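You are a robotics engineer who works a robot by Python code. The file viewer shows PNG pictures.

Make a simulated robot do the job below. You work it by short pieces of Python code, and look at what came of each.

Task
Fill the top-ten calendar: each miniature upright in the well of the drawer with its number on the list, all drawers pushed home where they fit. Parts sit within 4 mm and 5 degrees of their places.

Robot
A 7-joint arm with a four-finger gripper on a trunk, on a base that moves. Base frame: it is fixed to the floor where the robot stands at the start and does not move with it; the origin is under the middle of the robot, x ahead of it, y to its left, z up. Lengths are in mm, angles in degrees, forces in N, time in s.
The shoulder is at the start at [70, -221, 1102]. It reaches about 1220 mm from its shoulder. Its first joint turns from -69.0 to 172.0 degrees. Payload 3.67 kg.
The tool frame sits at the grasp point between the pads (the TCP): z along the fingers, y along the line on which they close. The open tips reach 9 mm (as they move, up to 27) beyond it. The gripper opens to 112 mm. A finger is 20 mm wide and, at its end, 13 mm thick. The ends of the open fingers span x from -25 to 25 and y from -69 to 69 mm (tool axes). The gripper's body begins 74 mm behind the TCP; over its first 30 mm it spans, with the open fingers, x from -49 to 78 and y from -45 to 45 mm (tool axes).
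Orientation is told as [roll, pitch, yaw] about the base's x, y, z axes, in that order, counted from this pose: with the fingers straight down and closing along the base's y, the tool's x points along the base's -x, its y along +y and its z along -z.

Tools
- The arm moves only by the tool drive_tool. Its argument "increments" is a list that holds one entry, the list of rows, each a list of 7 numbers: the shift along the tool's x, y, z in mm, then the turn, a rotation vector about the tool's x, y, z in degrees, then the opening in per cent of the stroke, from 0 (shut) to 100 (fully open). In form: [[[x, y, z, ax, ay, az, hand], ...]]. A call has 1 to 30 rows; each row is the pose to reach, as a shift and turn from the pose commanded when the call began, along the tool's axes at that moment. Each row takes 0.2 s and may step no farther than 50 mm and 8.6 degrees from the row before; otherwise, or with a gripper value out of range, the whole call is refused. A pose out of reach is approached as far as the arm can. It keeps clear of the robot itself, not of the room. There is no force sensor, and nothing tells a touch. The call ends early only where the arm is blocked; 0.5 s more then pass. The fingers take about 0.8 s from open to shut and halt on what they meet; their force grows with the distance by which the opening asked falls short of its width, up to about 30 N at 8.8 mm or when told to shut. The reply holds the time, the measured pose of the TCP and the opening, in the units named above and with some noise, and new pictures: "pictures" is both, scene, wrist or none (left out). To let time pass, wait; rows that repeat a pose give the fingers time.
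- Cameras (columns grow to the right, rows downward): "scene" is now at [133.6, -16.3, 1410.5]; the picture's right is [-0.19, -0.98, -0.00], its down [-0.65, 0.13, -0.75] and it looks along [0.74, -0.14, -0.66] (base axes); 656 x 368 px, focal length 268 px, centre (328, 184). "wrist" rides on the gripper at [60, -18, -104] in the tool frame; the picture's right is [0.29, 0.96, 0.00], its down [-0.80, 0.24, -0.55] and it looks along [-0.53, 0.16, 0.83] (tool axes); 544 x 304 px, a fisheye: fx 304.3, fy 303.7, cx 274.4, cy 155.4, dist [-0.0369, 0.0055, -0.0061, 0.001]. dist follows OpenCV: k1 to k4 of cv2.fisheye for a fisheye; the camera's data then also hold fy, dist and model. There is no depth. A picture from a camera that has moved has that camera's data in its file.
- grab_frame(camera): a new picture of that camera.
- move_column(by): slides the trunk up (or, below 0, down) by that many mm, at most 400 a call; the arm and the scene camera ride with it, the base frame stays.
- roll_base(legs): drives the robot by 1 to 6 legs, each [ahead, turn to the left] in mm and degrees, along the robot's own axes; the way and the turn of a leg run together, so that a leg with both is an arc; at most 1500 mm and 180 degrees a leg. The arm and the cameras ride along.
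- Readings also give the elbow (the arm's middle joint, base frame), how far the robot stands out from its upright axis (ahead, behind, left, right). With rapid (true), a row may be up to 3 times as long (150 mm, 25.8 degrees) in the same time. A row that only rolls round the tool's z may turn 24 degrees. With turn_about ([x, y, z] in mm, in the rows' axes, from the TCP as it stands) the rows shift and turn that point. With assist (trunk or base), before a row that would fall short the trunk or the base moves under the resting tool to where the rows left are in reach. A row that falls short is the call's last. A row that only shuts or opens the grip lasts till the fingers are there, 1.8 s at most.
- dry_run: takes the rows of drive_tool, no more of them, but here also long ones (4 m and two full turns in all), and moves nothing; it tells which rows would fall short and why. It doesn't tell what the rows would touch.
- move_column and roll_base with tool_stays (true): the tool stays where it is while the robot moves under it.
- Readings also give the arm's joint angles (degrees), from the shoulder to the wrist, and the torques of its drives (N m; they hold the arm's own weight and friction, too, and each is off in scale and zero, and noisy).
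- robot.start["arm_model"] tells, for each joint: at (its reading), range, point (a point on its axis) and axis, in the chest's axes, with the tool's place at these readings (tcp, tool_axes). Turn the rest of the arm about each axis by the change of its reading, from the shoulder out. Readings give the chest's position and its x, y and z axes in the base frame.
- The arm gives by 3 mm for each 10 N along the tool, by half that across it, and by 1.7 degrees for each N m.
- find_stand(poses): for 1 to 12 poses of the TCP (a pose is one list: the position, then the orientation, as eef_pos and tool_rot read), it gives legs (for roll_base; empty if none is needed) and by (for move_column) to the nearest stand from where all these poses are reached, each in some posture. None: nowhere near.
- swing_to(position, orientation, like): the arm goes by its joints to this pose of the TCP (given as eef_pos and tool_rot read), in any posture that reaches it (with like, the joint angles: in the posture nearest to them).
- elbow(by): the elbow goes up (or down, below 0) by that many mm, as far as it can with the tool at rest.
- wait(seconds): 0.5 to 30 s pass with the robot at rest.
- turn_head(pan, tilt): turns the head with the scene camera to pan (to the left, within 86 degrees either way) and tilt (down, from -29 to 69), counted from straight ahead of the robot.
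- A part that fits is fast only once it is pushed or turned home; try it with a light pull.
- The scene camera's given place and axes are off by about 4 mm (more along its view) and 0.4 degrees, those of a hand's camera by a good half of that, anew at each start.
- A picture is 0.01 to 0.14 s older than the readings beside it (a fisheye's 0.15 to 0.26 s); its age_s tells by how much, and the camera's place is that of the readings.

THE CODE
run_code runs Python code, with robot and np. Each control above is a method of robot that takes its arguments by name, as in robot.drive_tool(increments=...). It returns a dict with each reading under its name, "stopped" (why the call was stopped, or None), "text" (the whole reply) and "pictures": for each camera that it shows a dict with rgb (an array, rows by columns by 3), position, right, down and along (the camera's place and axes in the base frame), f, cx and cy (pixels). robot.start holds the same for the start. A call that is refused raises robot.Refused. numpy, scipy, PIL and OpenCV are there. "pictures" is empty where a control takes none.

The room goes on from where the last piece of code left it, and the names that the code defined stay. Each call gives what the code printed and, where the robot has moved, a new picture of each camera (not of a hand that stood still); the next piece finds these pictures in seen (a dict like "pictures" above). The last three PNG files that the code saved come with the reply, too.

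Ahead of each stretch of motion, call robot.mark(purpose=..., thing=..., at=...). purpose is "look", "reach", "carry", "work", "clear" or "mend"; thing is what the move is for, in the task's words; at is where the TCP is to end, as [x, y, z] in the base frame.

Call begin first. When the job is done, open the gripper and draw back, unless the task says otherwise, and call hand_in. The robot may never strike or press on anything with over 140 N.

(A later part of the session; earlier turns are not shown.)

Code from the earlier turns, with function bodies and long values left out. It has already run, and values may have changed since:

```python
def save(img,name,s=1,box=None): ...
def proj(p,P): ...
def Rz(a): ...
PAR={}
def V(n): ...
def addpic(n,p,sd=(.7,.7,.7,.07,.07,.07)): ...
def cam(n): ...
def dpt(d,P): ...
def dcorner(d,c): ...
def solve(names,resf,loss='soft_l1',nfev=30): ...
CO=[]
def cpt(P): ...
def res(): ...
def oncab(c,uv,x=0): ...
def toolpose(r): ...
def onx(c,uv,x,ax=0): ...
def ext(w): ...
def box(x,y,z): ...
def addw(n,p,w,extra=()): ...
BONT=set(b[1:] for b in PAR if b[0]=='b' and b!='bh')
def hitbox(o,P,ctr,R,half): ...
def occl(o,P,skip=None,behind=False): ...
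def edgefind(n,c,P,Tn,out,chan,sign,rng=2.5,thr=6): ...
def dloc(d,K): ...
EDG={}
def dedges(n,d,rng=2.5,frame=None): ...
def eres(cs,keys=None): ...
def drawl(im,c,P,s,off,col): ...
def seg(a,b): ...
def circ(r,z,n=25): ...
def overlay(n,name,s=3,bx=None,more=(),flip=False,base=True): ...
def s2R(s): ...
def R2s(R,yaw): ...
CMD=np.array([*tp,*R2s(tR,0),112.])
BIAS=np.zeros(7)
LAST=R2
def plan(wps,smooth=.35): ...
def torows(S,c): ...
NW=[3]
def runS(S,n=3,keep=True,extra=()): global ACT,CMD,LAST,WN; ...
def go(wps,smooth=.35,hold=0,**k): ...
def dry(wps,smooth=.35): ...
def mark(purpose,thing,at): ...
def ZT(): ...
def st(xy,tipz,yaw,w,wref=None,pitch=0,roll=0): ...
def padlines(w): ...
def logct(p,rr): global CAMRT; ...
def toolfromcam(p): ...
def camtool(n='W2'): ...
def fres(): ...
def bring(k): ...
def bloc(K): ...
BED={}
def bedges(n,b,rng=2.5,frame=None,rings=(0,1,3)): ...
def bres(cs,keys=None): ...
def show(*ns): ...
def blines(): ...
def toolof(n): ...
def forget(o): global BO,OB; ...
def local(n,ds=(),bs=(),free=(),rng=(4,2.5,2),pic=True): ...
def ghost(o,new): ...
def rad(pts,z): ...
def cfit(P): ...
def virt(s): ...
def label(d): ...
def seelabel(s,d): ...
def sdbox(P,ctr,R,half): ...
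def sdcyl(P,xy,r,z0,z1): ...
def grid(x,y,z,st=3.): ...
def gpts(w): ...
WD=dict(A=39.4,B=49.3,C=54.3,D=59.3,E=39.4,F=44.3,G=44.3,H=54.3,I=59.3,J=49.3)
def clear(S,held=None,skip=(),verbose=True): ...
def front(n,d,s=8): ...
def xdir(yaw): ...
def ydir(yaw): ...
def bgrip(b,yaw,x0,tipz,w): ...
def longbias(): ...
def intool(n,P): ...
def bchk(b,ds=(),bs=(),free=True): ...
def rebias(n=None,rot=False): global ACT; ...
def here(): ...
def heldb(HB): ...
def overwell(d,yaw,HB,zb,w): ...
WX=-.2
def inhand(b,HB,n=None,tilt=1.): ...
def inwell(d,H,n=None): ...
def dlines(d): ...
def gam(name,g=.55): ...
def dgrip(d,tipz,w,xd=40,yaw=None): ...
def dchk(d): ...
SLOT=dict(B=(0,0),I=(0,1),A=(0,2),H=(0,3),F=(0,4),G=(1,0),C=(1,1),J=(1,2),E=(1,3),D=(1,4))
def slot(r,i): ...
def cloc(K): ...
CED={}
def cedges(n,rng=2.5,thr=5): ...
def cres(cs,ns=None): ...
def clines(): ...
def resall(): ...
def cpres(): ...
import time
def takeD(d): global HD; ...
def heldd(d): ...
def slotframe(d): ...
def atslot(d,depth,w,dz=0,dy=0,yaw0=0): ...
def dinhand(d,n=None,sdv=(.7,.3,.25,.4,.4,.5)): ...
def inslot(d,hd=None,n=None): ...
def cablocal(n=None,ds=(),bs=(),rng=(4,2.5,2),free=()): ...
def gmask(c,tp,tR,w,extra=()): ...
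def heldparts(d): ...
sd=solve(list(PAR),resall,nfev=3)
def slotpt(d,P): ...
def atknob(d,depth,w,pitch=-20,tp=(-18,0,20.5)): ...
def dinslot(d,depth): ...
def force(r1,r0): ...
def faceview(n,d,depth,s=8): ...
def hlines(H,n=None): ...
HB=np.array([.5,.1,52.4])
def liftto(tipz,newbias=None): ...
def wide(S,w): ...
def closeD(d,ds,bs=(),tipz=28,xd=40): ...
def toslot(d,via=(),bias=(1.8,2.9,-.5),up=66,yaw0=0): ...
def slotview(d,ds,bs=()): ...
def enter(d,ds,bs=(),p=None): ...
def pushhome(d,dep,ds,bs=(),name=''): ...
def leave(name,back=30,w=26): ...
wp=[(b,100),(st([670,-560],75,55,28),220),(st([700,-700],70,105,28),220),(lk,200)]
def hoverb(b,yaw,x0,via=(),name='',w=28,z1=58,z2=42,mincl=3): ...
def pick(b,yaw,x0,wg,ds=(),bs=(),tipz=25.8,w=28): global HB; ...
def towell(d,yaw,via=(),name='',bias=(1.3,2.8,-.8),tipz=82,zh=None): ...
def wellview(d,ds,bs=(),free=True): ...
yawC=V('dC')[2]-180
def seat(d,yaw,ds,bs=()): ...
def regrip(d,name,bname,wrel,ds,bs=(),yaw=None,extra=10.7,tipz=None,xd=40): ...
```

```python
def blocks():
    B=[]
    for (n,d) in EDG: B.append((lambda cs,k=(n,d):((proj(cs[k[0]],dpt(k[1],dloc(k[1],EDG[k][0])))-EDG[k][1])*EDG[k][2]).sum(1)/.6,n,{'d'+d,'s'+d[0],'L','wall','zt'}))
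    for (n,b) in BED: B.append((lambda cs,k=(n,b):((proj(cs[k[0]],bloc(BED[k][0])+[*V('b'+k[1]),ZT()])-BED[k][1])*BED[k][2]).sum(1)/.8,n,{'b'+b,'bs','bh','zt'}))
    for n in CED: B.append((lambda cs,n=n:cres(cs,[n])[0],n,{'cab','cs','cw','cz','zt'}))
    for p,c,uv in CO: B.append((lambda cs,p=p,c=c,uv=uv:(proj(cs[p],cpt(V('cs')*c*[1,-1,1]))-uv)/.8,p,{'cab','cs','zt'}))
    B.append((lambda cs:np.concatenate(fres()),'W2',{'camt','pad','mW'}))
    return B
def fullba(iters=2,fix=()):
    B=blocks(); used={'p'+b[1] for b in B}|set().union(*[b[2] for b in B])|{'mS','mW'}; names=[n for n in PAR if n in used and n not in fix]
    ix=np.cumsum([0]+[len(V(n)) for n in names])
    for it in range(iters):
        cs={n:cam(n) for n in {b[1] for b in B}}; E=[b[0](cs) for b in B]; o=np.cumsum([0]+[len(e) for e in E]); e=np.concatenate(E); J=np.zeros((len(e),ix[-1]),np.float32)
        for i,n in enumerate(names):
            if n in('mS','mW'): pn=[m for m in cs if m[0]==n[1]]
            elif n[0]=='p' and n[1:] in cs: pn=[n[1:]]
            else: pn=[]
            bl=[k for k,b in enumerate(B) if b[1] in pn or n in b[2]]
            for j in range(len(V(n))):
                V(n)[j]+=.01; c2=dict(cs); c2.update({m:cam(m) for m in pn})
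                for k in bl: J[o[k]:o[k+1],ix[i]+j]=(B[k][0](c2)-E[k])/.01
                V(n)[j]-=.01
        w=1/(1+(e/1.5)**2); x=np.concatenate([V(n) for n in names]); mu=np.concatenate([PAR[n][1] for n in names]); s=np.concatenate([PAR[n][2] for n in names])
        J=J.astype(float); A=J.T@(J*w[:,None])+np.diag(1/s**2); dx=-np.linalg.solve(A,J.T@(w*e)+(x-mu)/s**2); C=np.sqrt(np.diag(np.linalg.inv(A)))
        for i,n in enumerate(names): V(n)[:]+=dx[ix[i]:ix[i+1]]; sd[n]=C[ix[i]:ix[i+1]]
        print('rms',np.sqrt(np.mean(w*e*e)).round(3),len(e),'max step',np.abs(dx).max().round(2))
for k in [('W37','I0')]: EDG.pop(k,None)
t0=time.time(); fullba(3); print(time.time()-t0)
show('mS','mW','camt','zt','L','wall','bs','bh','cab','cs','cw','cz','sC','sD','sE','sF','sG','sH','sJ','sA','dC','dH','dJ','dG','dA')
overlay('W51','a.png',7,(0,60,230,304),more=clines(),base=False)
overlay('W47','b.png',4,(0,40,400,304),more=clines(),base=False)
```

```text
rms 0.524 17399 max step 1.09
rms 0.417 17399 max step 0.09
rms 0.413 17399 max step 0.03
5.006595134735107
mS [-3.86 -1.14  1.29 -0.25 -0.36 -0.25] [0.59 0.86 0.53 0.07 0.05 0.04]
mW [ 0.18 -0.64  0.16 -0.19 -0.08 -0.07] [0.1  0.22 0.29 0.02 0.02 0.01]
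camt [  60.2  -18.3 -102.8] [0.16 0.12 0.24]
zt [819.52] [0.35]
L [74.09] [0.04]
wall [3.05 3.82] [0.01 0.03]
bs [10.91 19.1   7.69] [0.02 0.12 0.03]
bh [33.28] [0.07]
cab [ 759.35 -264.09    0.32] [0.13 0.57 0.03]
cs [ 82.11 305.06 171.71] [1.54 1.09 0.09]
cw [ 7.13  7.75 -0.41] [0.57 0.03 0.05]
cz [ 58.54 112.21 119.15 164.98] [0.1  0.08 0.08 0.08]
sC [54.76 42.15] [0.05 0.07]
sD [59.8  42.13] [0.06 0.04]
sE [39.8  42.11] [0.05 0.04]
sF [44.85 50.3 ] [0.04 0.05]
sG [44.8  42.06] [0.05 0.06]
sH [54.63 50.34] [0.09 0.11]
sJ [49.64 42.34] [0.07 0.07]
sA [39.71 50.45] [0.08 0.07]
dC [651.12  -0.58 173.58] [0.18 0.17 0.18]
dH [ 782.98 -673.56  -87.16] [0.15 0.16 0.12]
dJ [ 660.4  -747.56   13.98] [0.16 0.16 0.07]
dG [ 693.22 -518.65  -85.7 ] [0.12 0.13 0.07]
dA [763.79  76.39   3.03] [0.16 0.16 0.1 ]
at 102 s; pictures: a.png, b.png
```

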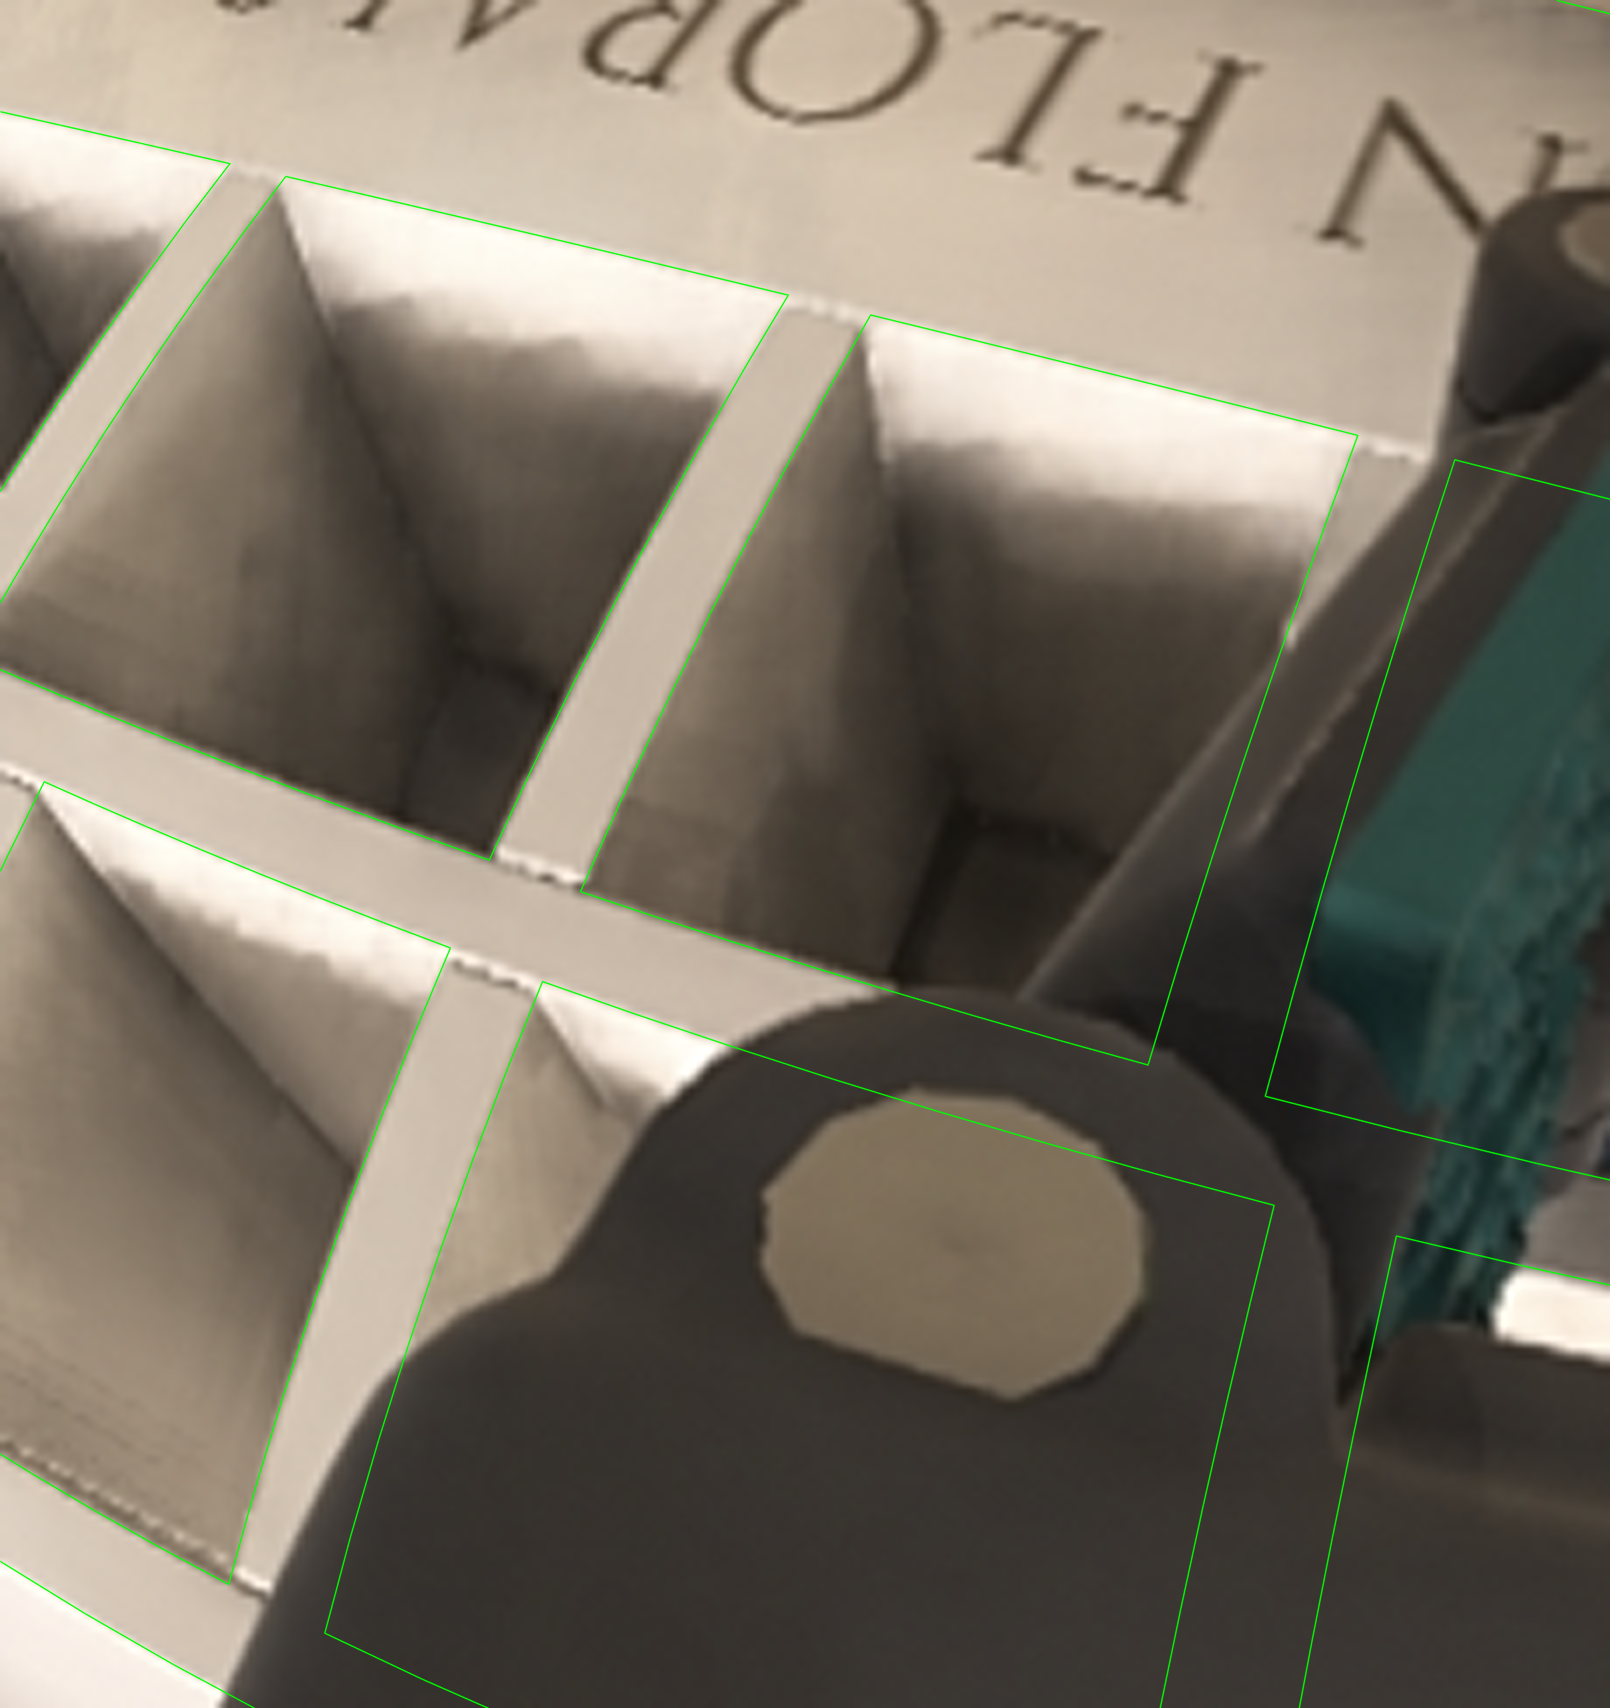

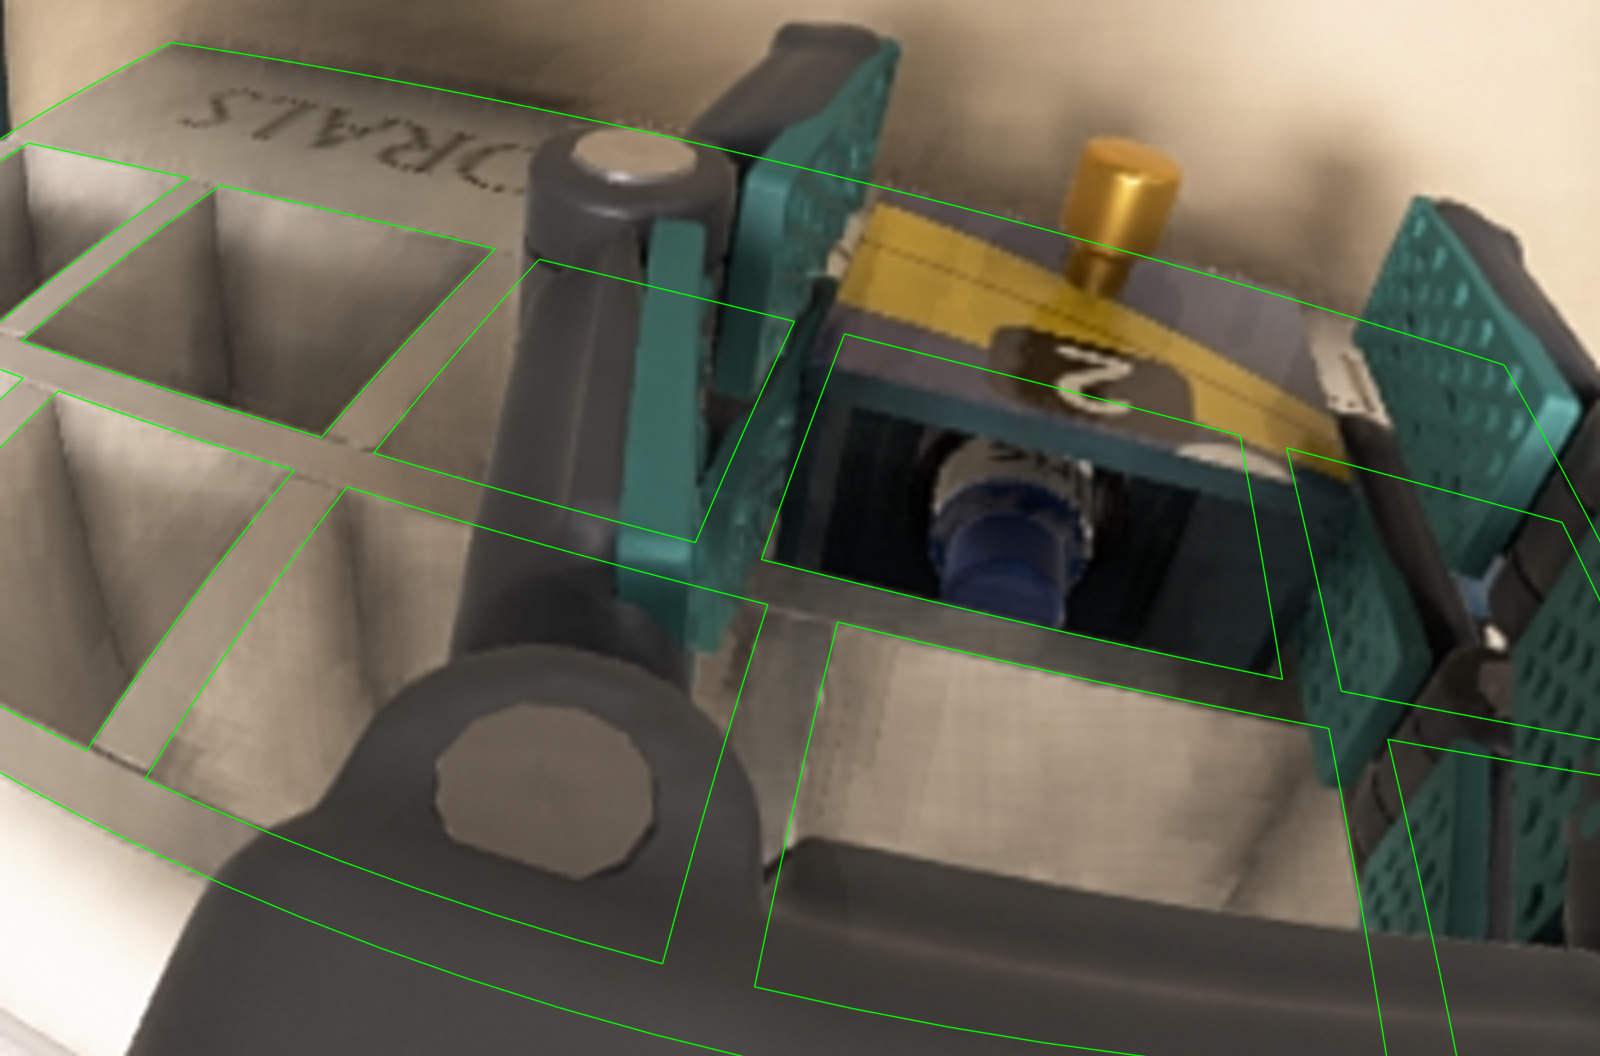

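```python
print(np.array(fres()).mean(0)*.5)
overlay('W33','c.png',12,(230,50,340,160),more=hlines(np.array([.3,.2,52.6]),'W33'),base=False); gam('c.png',.6)
def slotframe(d):
    y0,y1,z0,z1=slot(*SLOT[d]); h=V('s'+d)[1]; return cpt([0,(y0+y1)/2,(z0+z1-h)/2+.4])
def slotpt(d,P):
    y0,y1,z0,z1=slot(*SLOT[d]); return cpt([P[0],(y0+y1)/2+P[1],z0+.8+P[2]])
closeD('C','ADE',['teal','pink'],tipz=22)
wp=toslot('C',up=80,bias=(1.2,2.8,-.8)); mark('carry','drawer 9 to its slot',atslot('C',49,50))
go(wp,extra=heldparts('C')); dinhand('C')
slotview('C','DEFG',['violet','white','green'])
overlay(WN,'b.png',3,more=clines())
```

```text
[-0.09 -0.1 ]
bias [ 0.89  2.37 -0.02  0.19 -0.27  0.15]
W61 t 103.7 rows 6 act [611.83   2.79 866.6   -6.32  -0.07   0.08  55.4 ] act-cmd [ 1.35  1.27 -0.69  0.2  -0.07  0.08  9.6 ] 
  q [146.8, 0.8, 64.2, 114.2, -36.7, -56.5, 87.2] elbow [ 521. -406. 1326.] trunk 901.3
[[4, 36, 22, 38, 44]] rms 0.95 {'pW61': array([-0.19, -0.21, -0.15,  0.03, -0.02,  0.01])}
[[36, 4, 32, 21, 38, 44]] rms 0.6 {'pW61': array([-0.21, -0.24, -0.22,  0.02, -0.01,  0.01]), 'dC': array([651.58,   1.18, 174.  ])}
TCP in drawer [39.96  2.89 21.36] yaw [-0.33 -0.06  0.07]
Traceback (most recent call last):
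  File "code68", line 8, in <module>
    closeD('C','ADE',['teal','pink'],tipz=22)
    ~~~~~~^^^^^^^^^^^^^^^^^^^^^^^^^^^^^^^^^^^
  File "code59", line 11, in closeD
    if abs(LAST['gripper_width']-WD[d]-.6)>1.5 or abs(p[1])>1.2 or abs(p[0]-xd)>3: raise RuntimeError('grip not as expected')
                                                                                   ^^^^^^^^^^^^^^^^^^^^^^^^^^^^^^^^^^^^^^^^^^
RuntimeError: grip not as expected
at 104 s; pictures: scene, wrist, c.png, b.png
```

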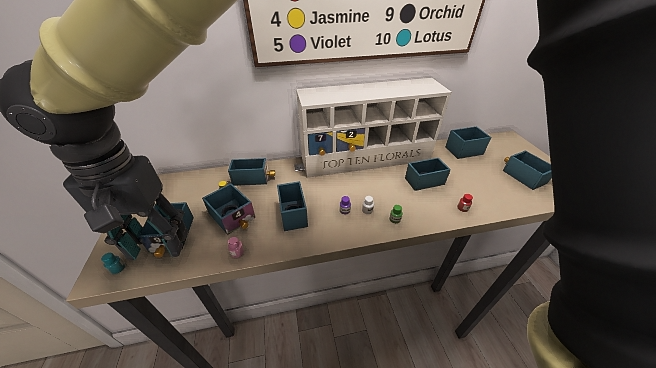

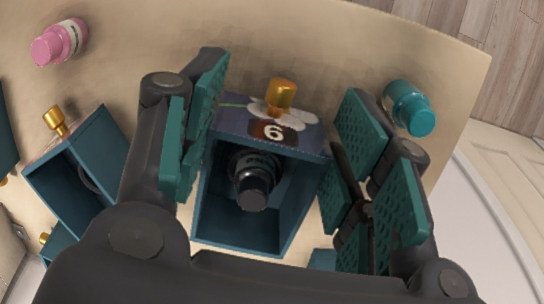

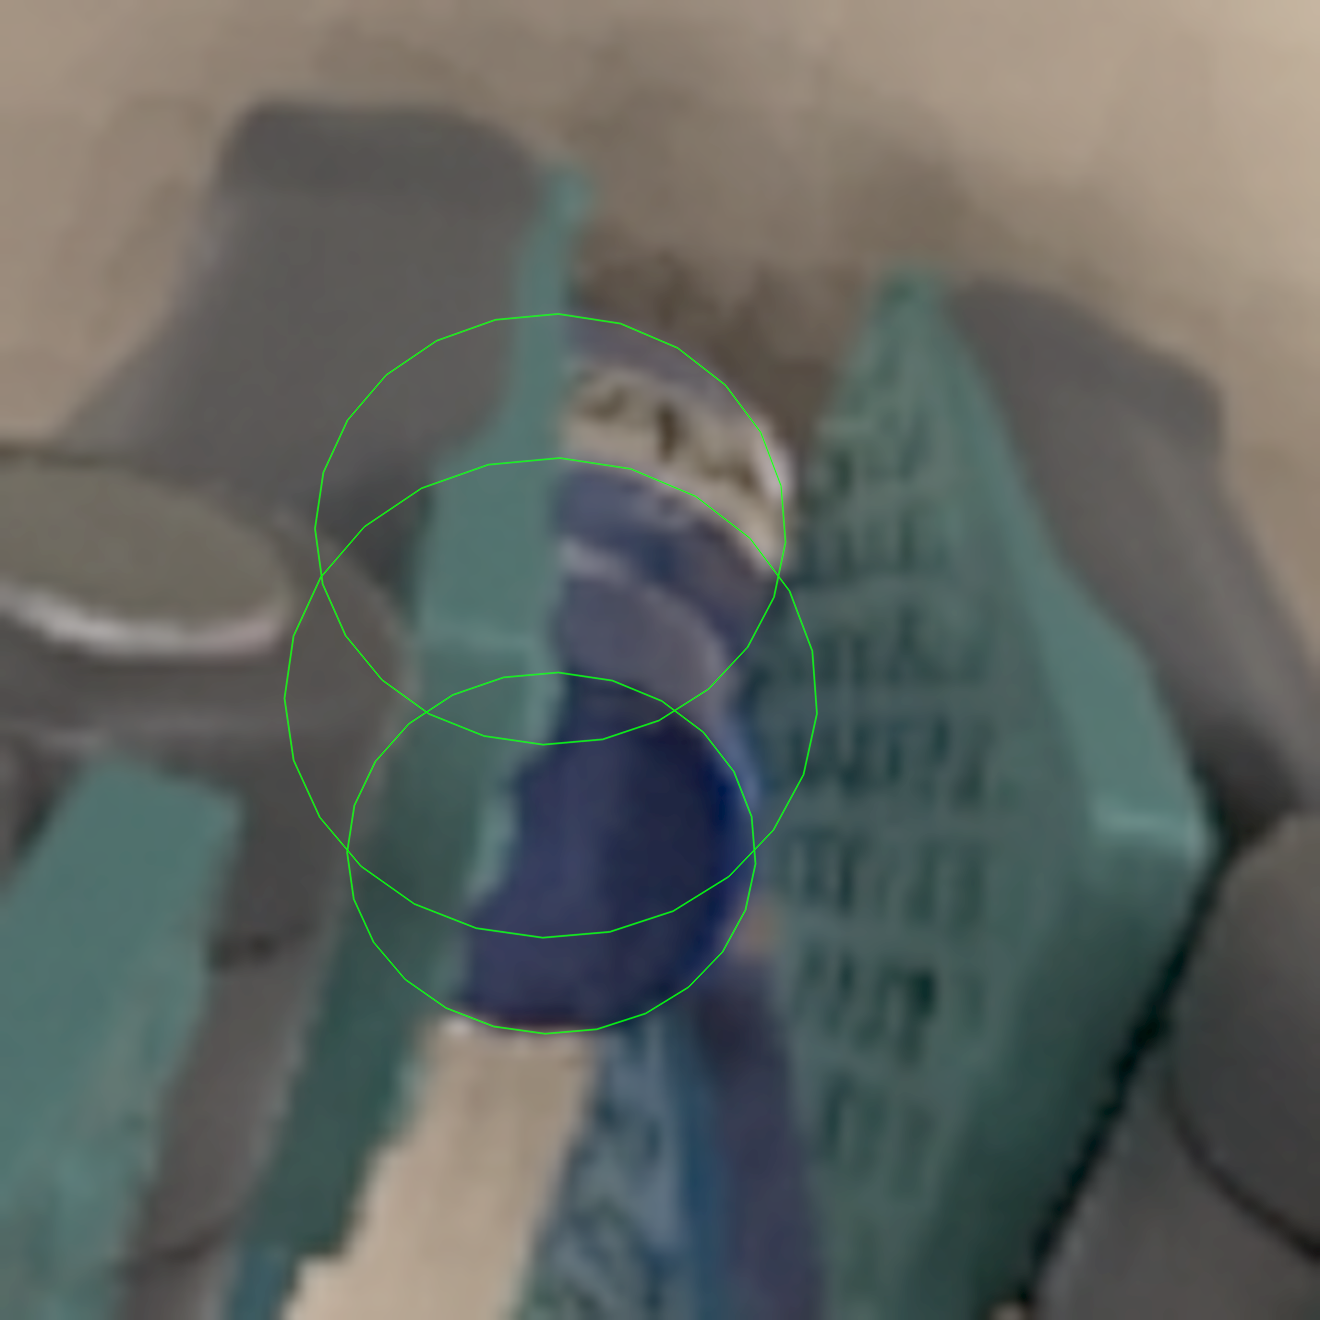

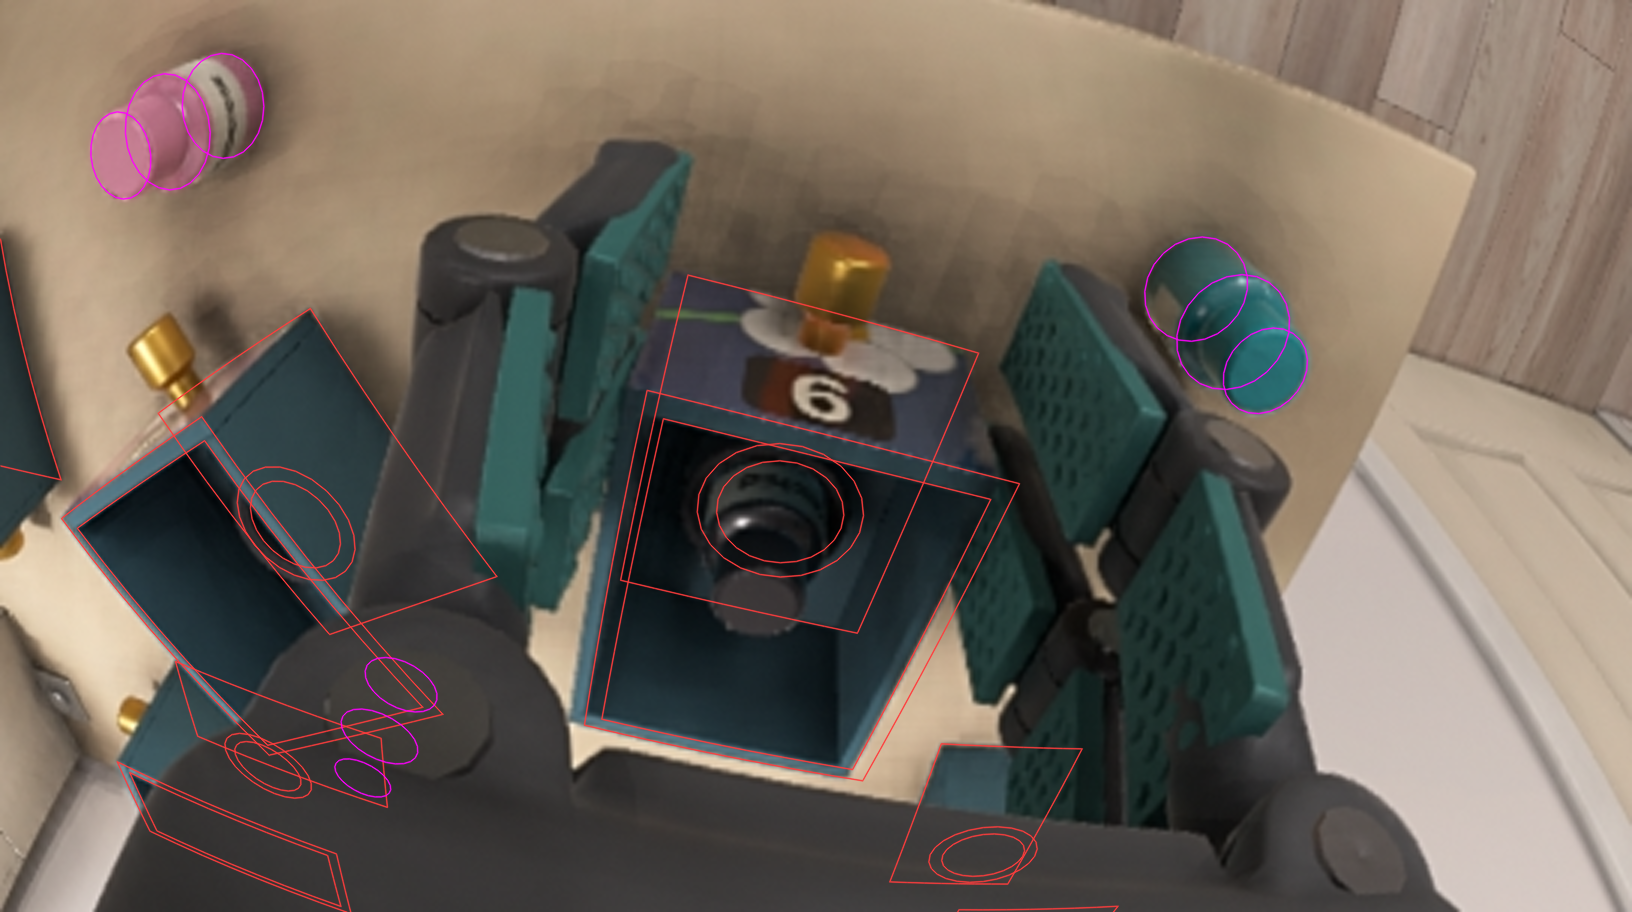

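```python
def fitheld(d,ds,bs,xd=40):
    tp,tR=toolof(WN); p=(tp-dpt(d,[0,0,0]))@Rz(V('d'+d)[2]); yaw=R2s(tR,V('d'+d)[2]-180)[0]+180
    c0=tp[:2]-p[0]*(Rz(yaw)@[1,0,0])[:2]; PAR['d'+d][0][:]=[*c0,yaw]; EDG.pop((WN,d),None)
    local(WN,ds=d+ds,bs=bs,free=['d'+d],rng=(2.5,2,2)); dchk(d)
    tp,tR=toolof(WN); p=(tp-dpt(d,[0,0,0]))@Rz(V('d'+d)[2])
    overlay(WN,'c.png',3)
    if abs(LAST['gripper_width']-WD[d]-.8)>1.5 or abs(p[1])>1. or abs(p[0]-xd)>3: raise RuntimeError('grip not as expected')
    takeD(d)
def closeD(d,ds,bs=(),tipz=28,xd=40):
    rebias(); w=CMD[6]; g=dgrip(d,tipz,w,xd); g2=g.copy(); g2[6]=WD[d]-8.5
    runS(np.vstack([plan([(g,50)],.25),g2-BIAS,g2-BIAS]))
    ghost(d,d+'2'+str(NW[0])); local(WN,ds=ds,bs=bs,rng=(4,2.5)); fitheld(d,ds,bs,xd)
fitheld('C','ADE',['teal','pink'])
wp=toslot('C',up=80,bias=(1.2,2.8,-.8)); mark('carry','drawer 9 to its slot',atslot('C',49,50))
go(wp,extra=heldparts('C')); dinhand('C')
slotview('C','DEFG',['violet','white','green'])
overlay(WN,'b.png',3,more=clines())
```

```text
[[44, 4, 32, 21, 38, 44]] rms 0.61 {'pW61': array([-0.21, -0.23, -0.21,  0.02, -0.01,  0.01]), 'dC': array([651.3 ,  -1.75, 173.91])}
TCP in drawer [39.99 -0.   21.35] yaw [-0.25 -0.05  0.07]
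HD [-39.95   0.11  47.14] [ 0.07  0.05 -0.25]
bias [ 1.06  0.97 -0.67  0.18 -0.05  0.07]
clearance {'teal': (15.1, 0), 'table': (7.9, 0), 'cab': (4.5, 16)}
17 rows
every row is in reach
W62 t 107.4 rows 17 act [ 676.59 -353.47  987.81   -0.3     0.17   -0.03   55.4 ] act-cmd [-0.57  3.64 -0.7  -0.17  0.22 -0.1   9.6 ] 
  q [153.6, 42.2, 55.0, 121.7, -45.7, -81.7, 60.5] elbow [ 412. -754. 1256.] trunk 900.7
drawer in hand 46 [-0.05  0.04 -0.11  0.07  0.09 -0.04] rms 0.65
[108, 91, 1, 101, 132, 20, 12, 0] rms 0.51 [ 0.02 -0.76 -0.56  0.06 -0.04 -0.07] sd [0.15 0.15 0.08 0.04 0.02 0.01]
back of drawer rel. slot (depth,y,z) [-7.46 -0.13 -0.57] rot [-0.19  0.26 -0.34]
at 107 s; pictures: scene, wrist, c.png, a.png, b.png
```

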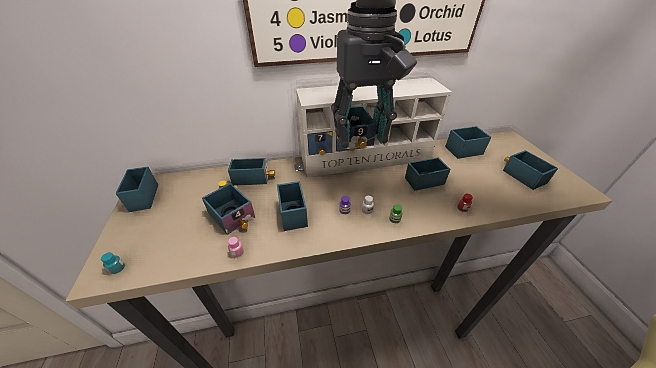

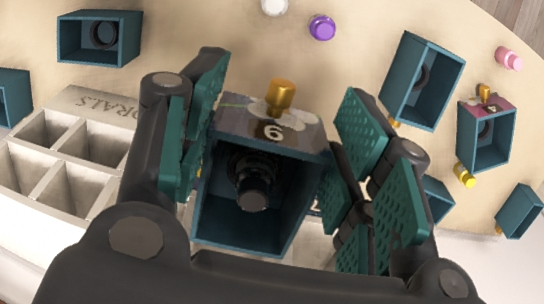

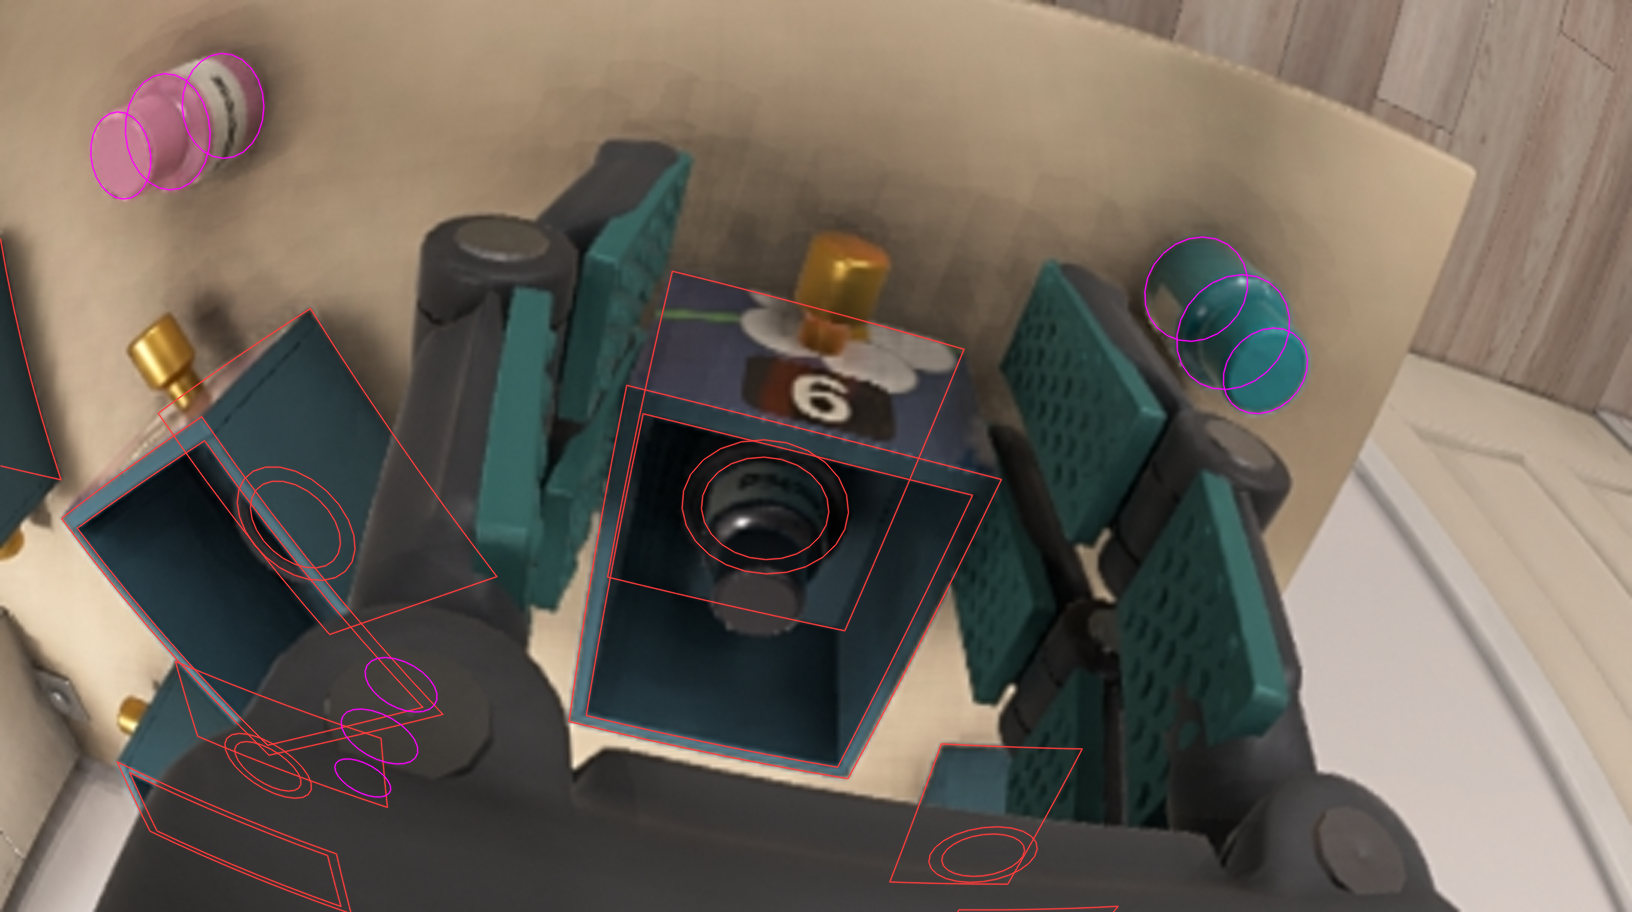

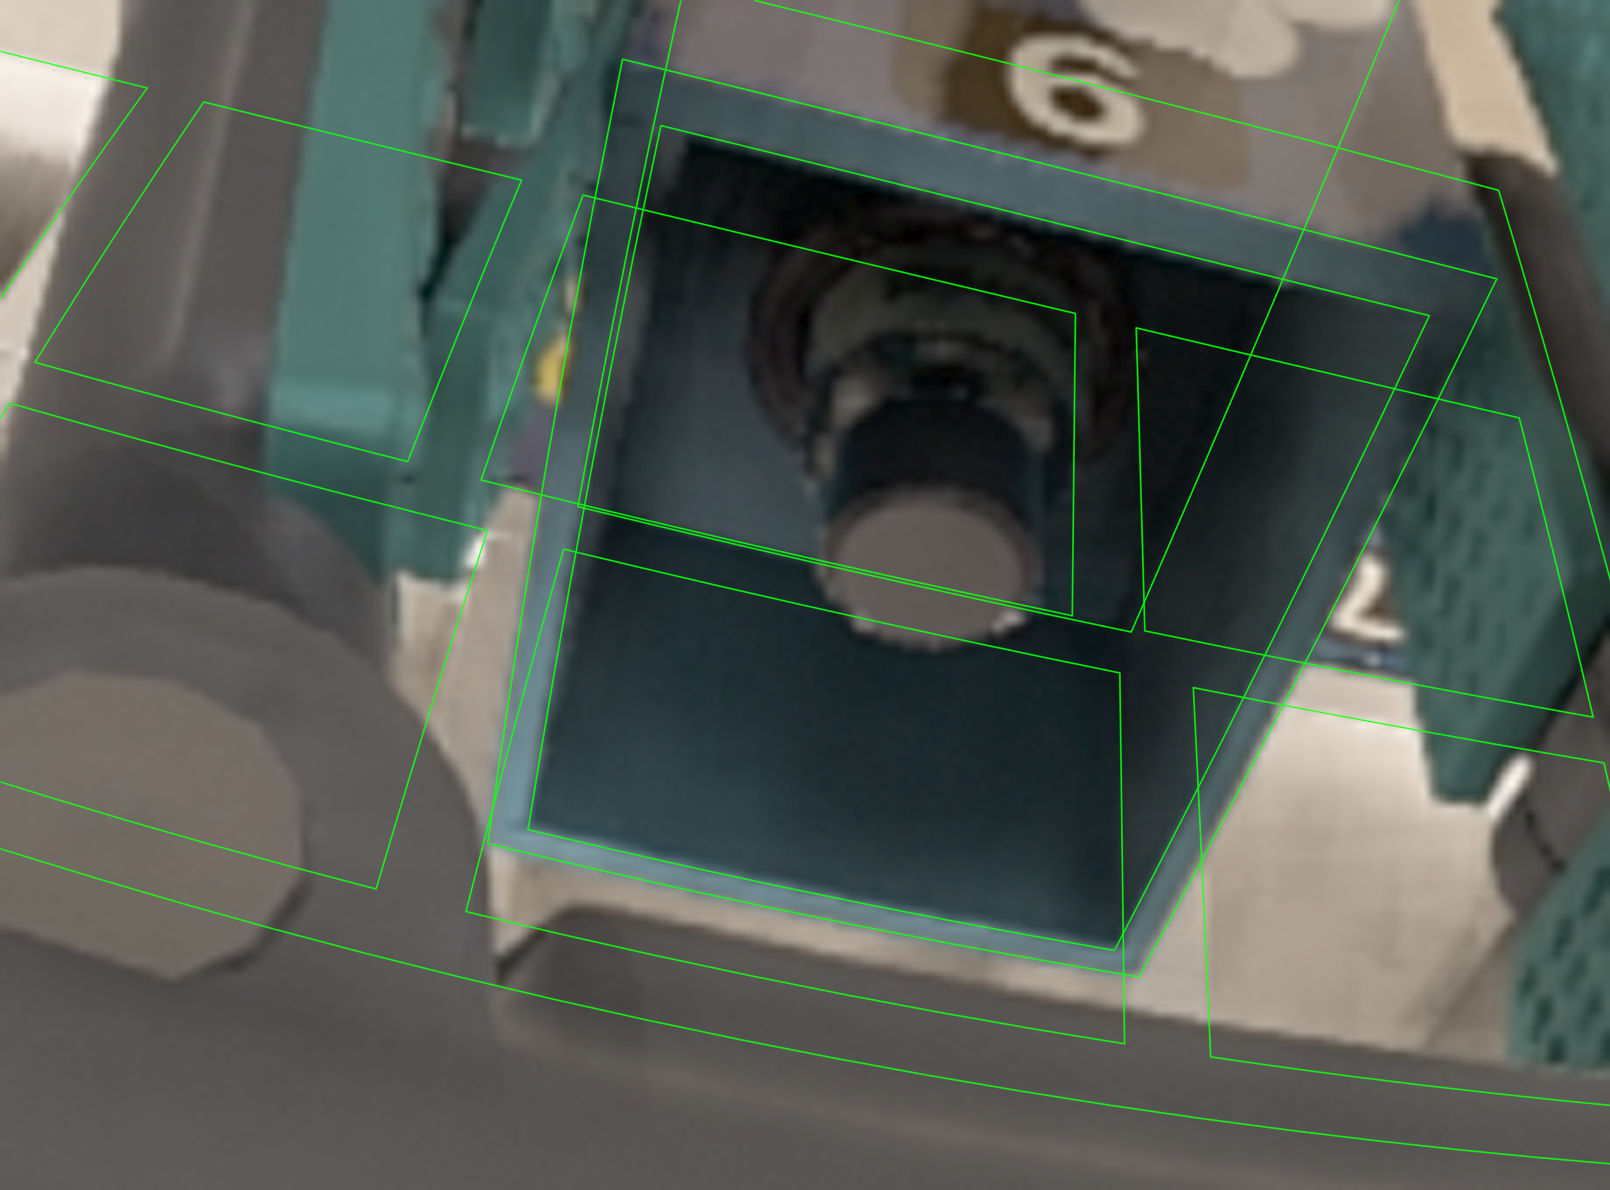

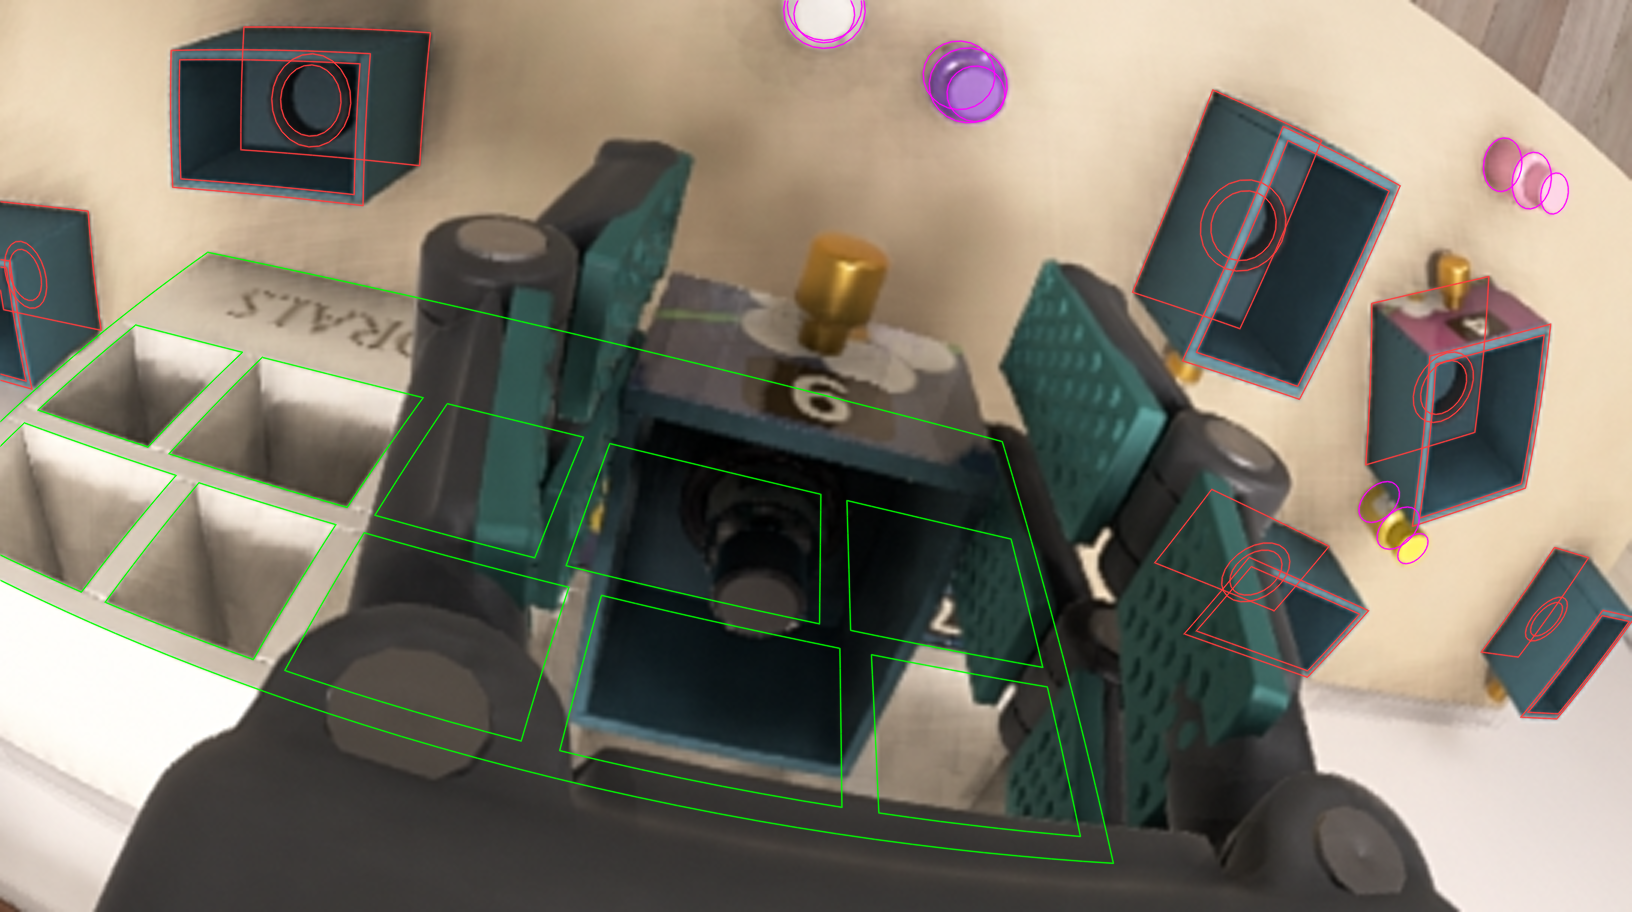

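```python
import inspect
p=enter('C','DEFG',['violet','white']); print(p)
```

```text
back of drawer rel. slot (depth,y,z) [-7.46 -0.13 -0.57] rot [-0.19  0.26 -0.34]
bias [-1.55  3.27 -0.72 -0.14  0.26 -0.19]
W63 t 108.4 rows 4 act [ 682.91 -354.05  987.58    0.14    0.21   -0.     55.4 ] act-cmd [ 0.7   3.44 -0.95 -0.07  0.26 -0.07  9.6 ] 
  q [153.2, 42.0, 54.9, 120.9, -45.9, -81.8, 59.5] elbow [ 420. -753. 1255.] trunk 900.8
[107, 90, 10, 120, 116, 19, 8] rms 0.59 [-0.18  0.13 -0.14 -0.01 -0.01 -0.06] sd [0.16 0.15 0.08 0.04 0.03 0.01]
back of drawer rel. slot (depth,y,z) [-0.04  0.09 -0.55] rot [-0.11  0.24  0.11]
bias [ 0.81  3.25 -0.75 -0.03  0.24 -0.11]
W64 t 109.3 rows 3 act [ 690.32 -355.21  986.66    0.21    0.14    0.02   55.4 ] act-cmd [ 0.27  2.27 -1.8   0.11  0.19 -0.05  9.6 ] 
  q [152.7, 41.6, 54.6, 120.0, -46.2, -81.6, 58.9] elbow [ 423. -751. 1257.] trunk 900.8
[109, 90, 19, 119, 86, 14, 0] rms 0.53 [ 0.64  0.75 -0.52  0.01 -0.04 -0.06] sd [0.16 0.14 0.08 0.04 0.03 0.01]
back of drawer rel. slot (depth,y,z) [ 7.45 -0.22 -0.76] rot [-0.12  0.18  0.17]
force [-0.1  0.4  0.4]
bias [ 0.41  2.89 -0.96  0.14  0.18 -0.12]
W65 t 110.8 rows 6 act [ 732.69 -354.78  988.      0.32    0.23    0.11   55.4 ] act-cmd [ 1.8   2.11 -0.48  0.4   0.28  0.04  9.6 ] 
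  q [149.9, 39.7, 54.2, 115.2, -47.3, -81.8, 56.2] elbow [ 445. -739. 1252.] trunk 901.4
[120, 93, 76, 86, 0, 0, 0] rms 0.58 [ 0.54 -0.91 -0.29  0.11 -0.14  0.09] sd [0.17 0.12 0.11 0.03 0.03 0.02]
back of drawer rel. slot (depth,y,z) [48.37 -0.78 -0.89] rot [-0.06  0.37  0.1 ]
force [-0.2 -0.2  3.8]
[48.37 -0.78 -0.89]
at 111 s; pictures: scene, wrist, a.png
```

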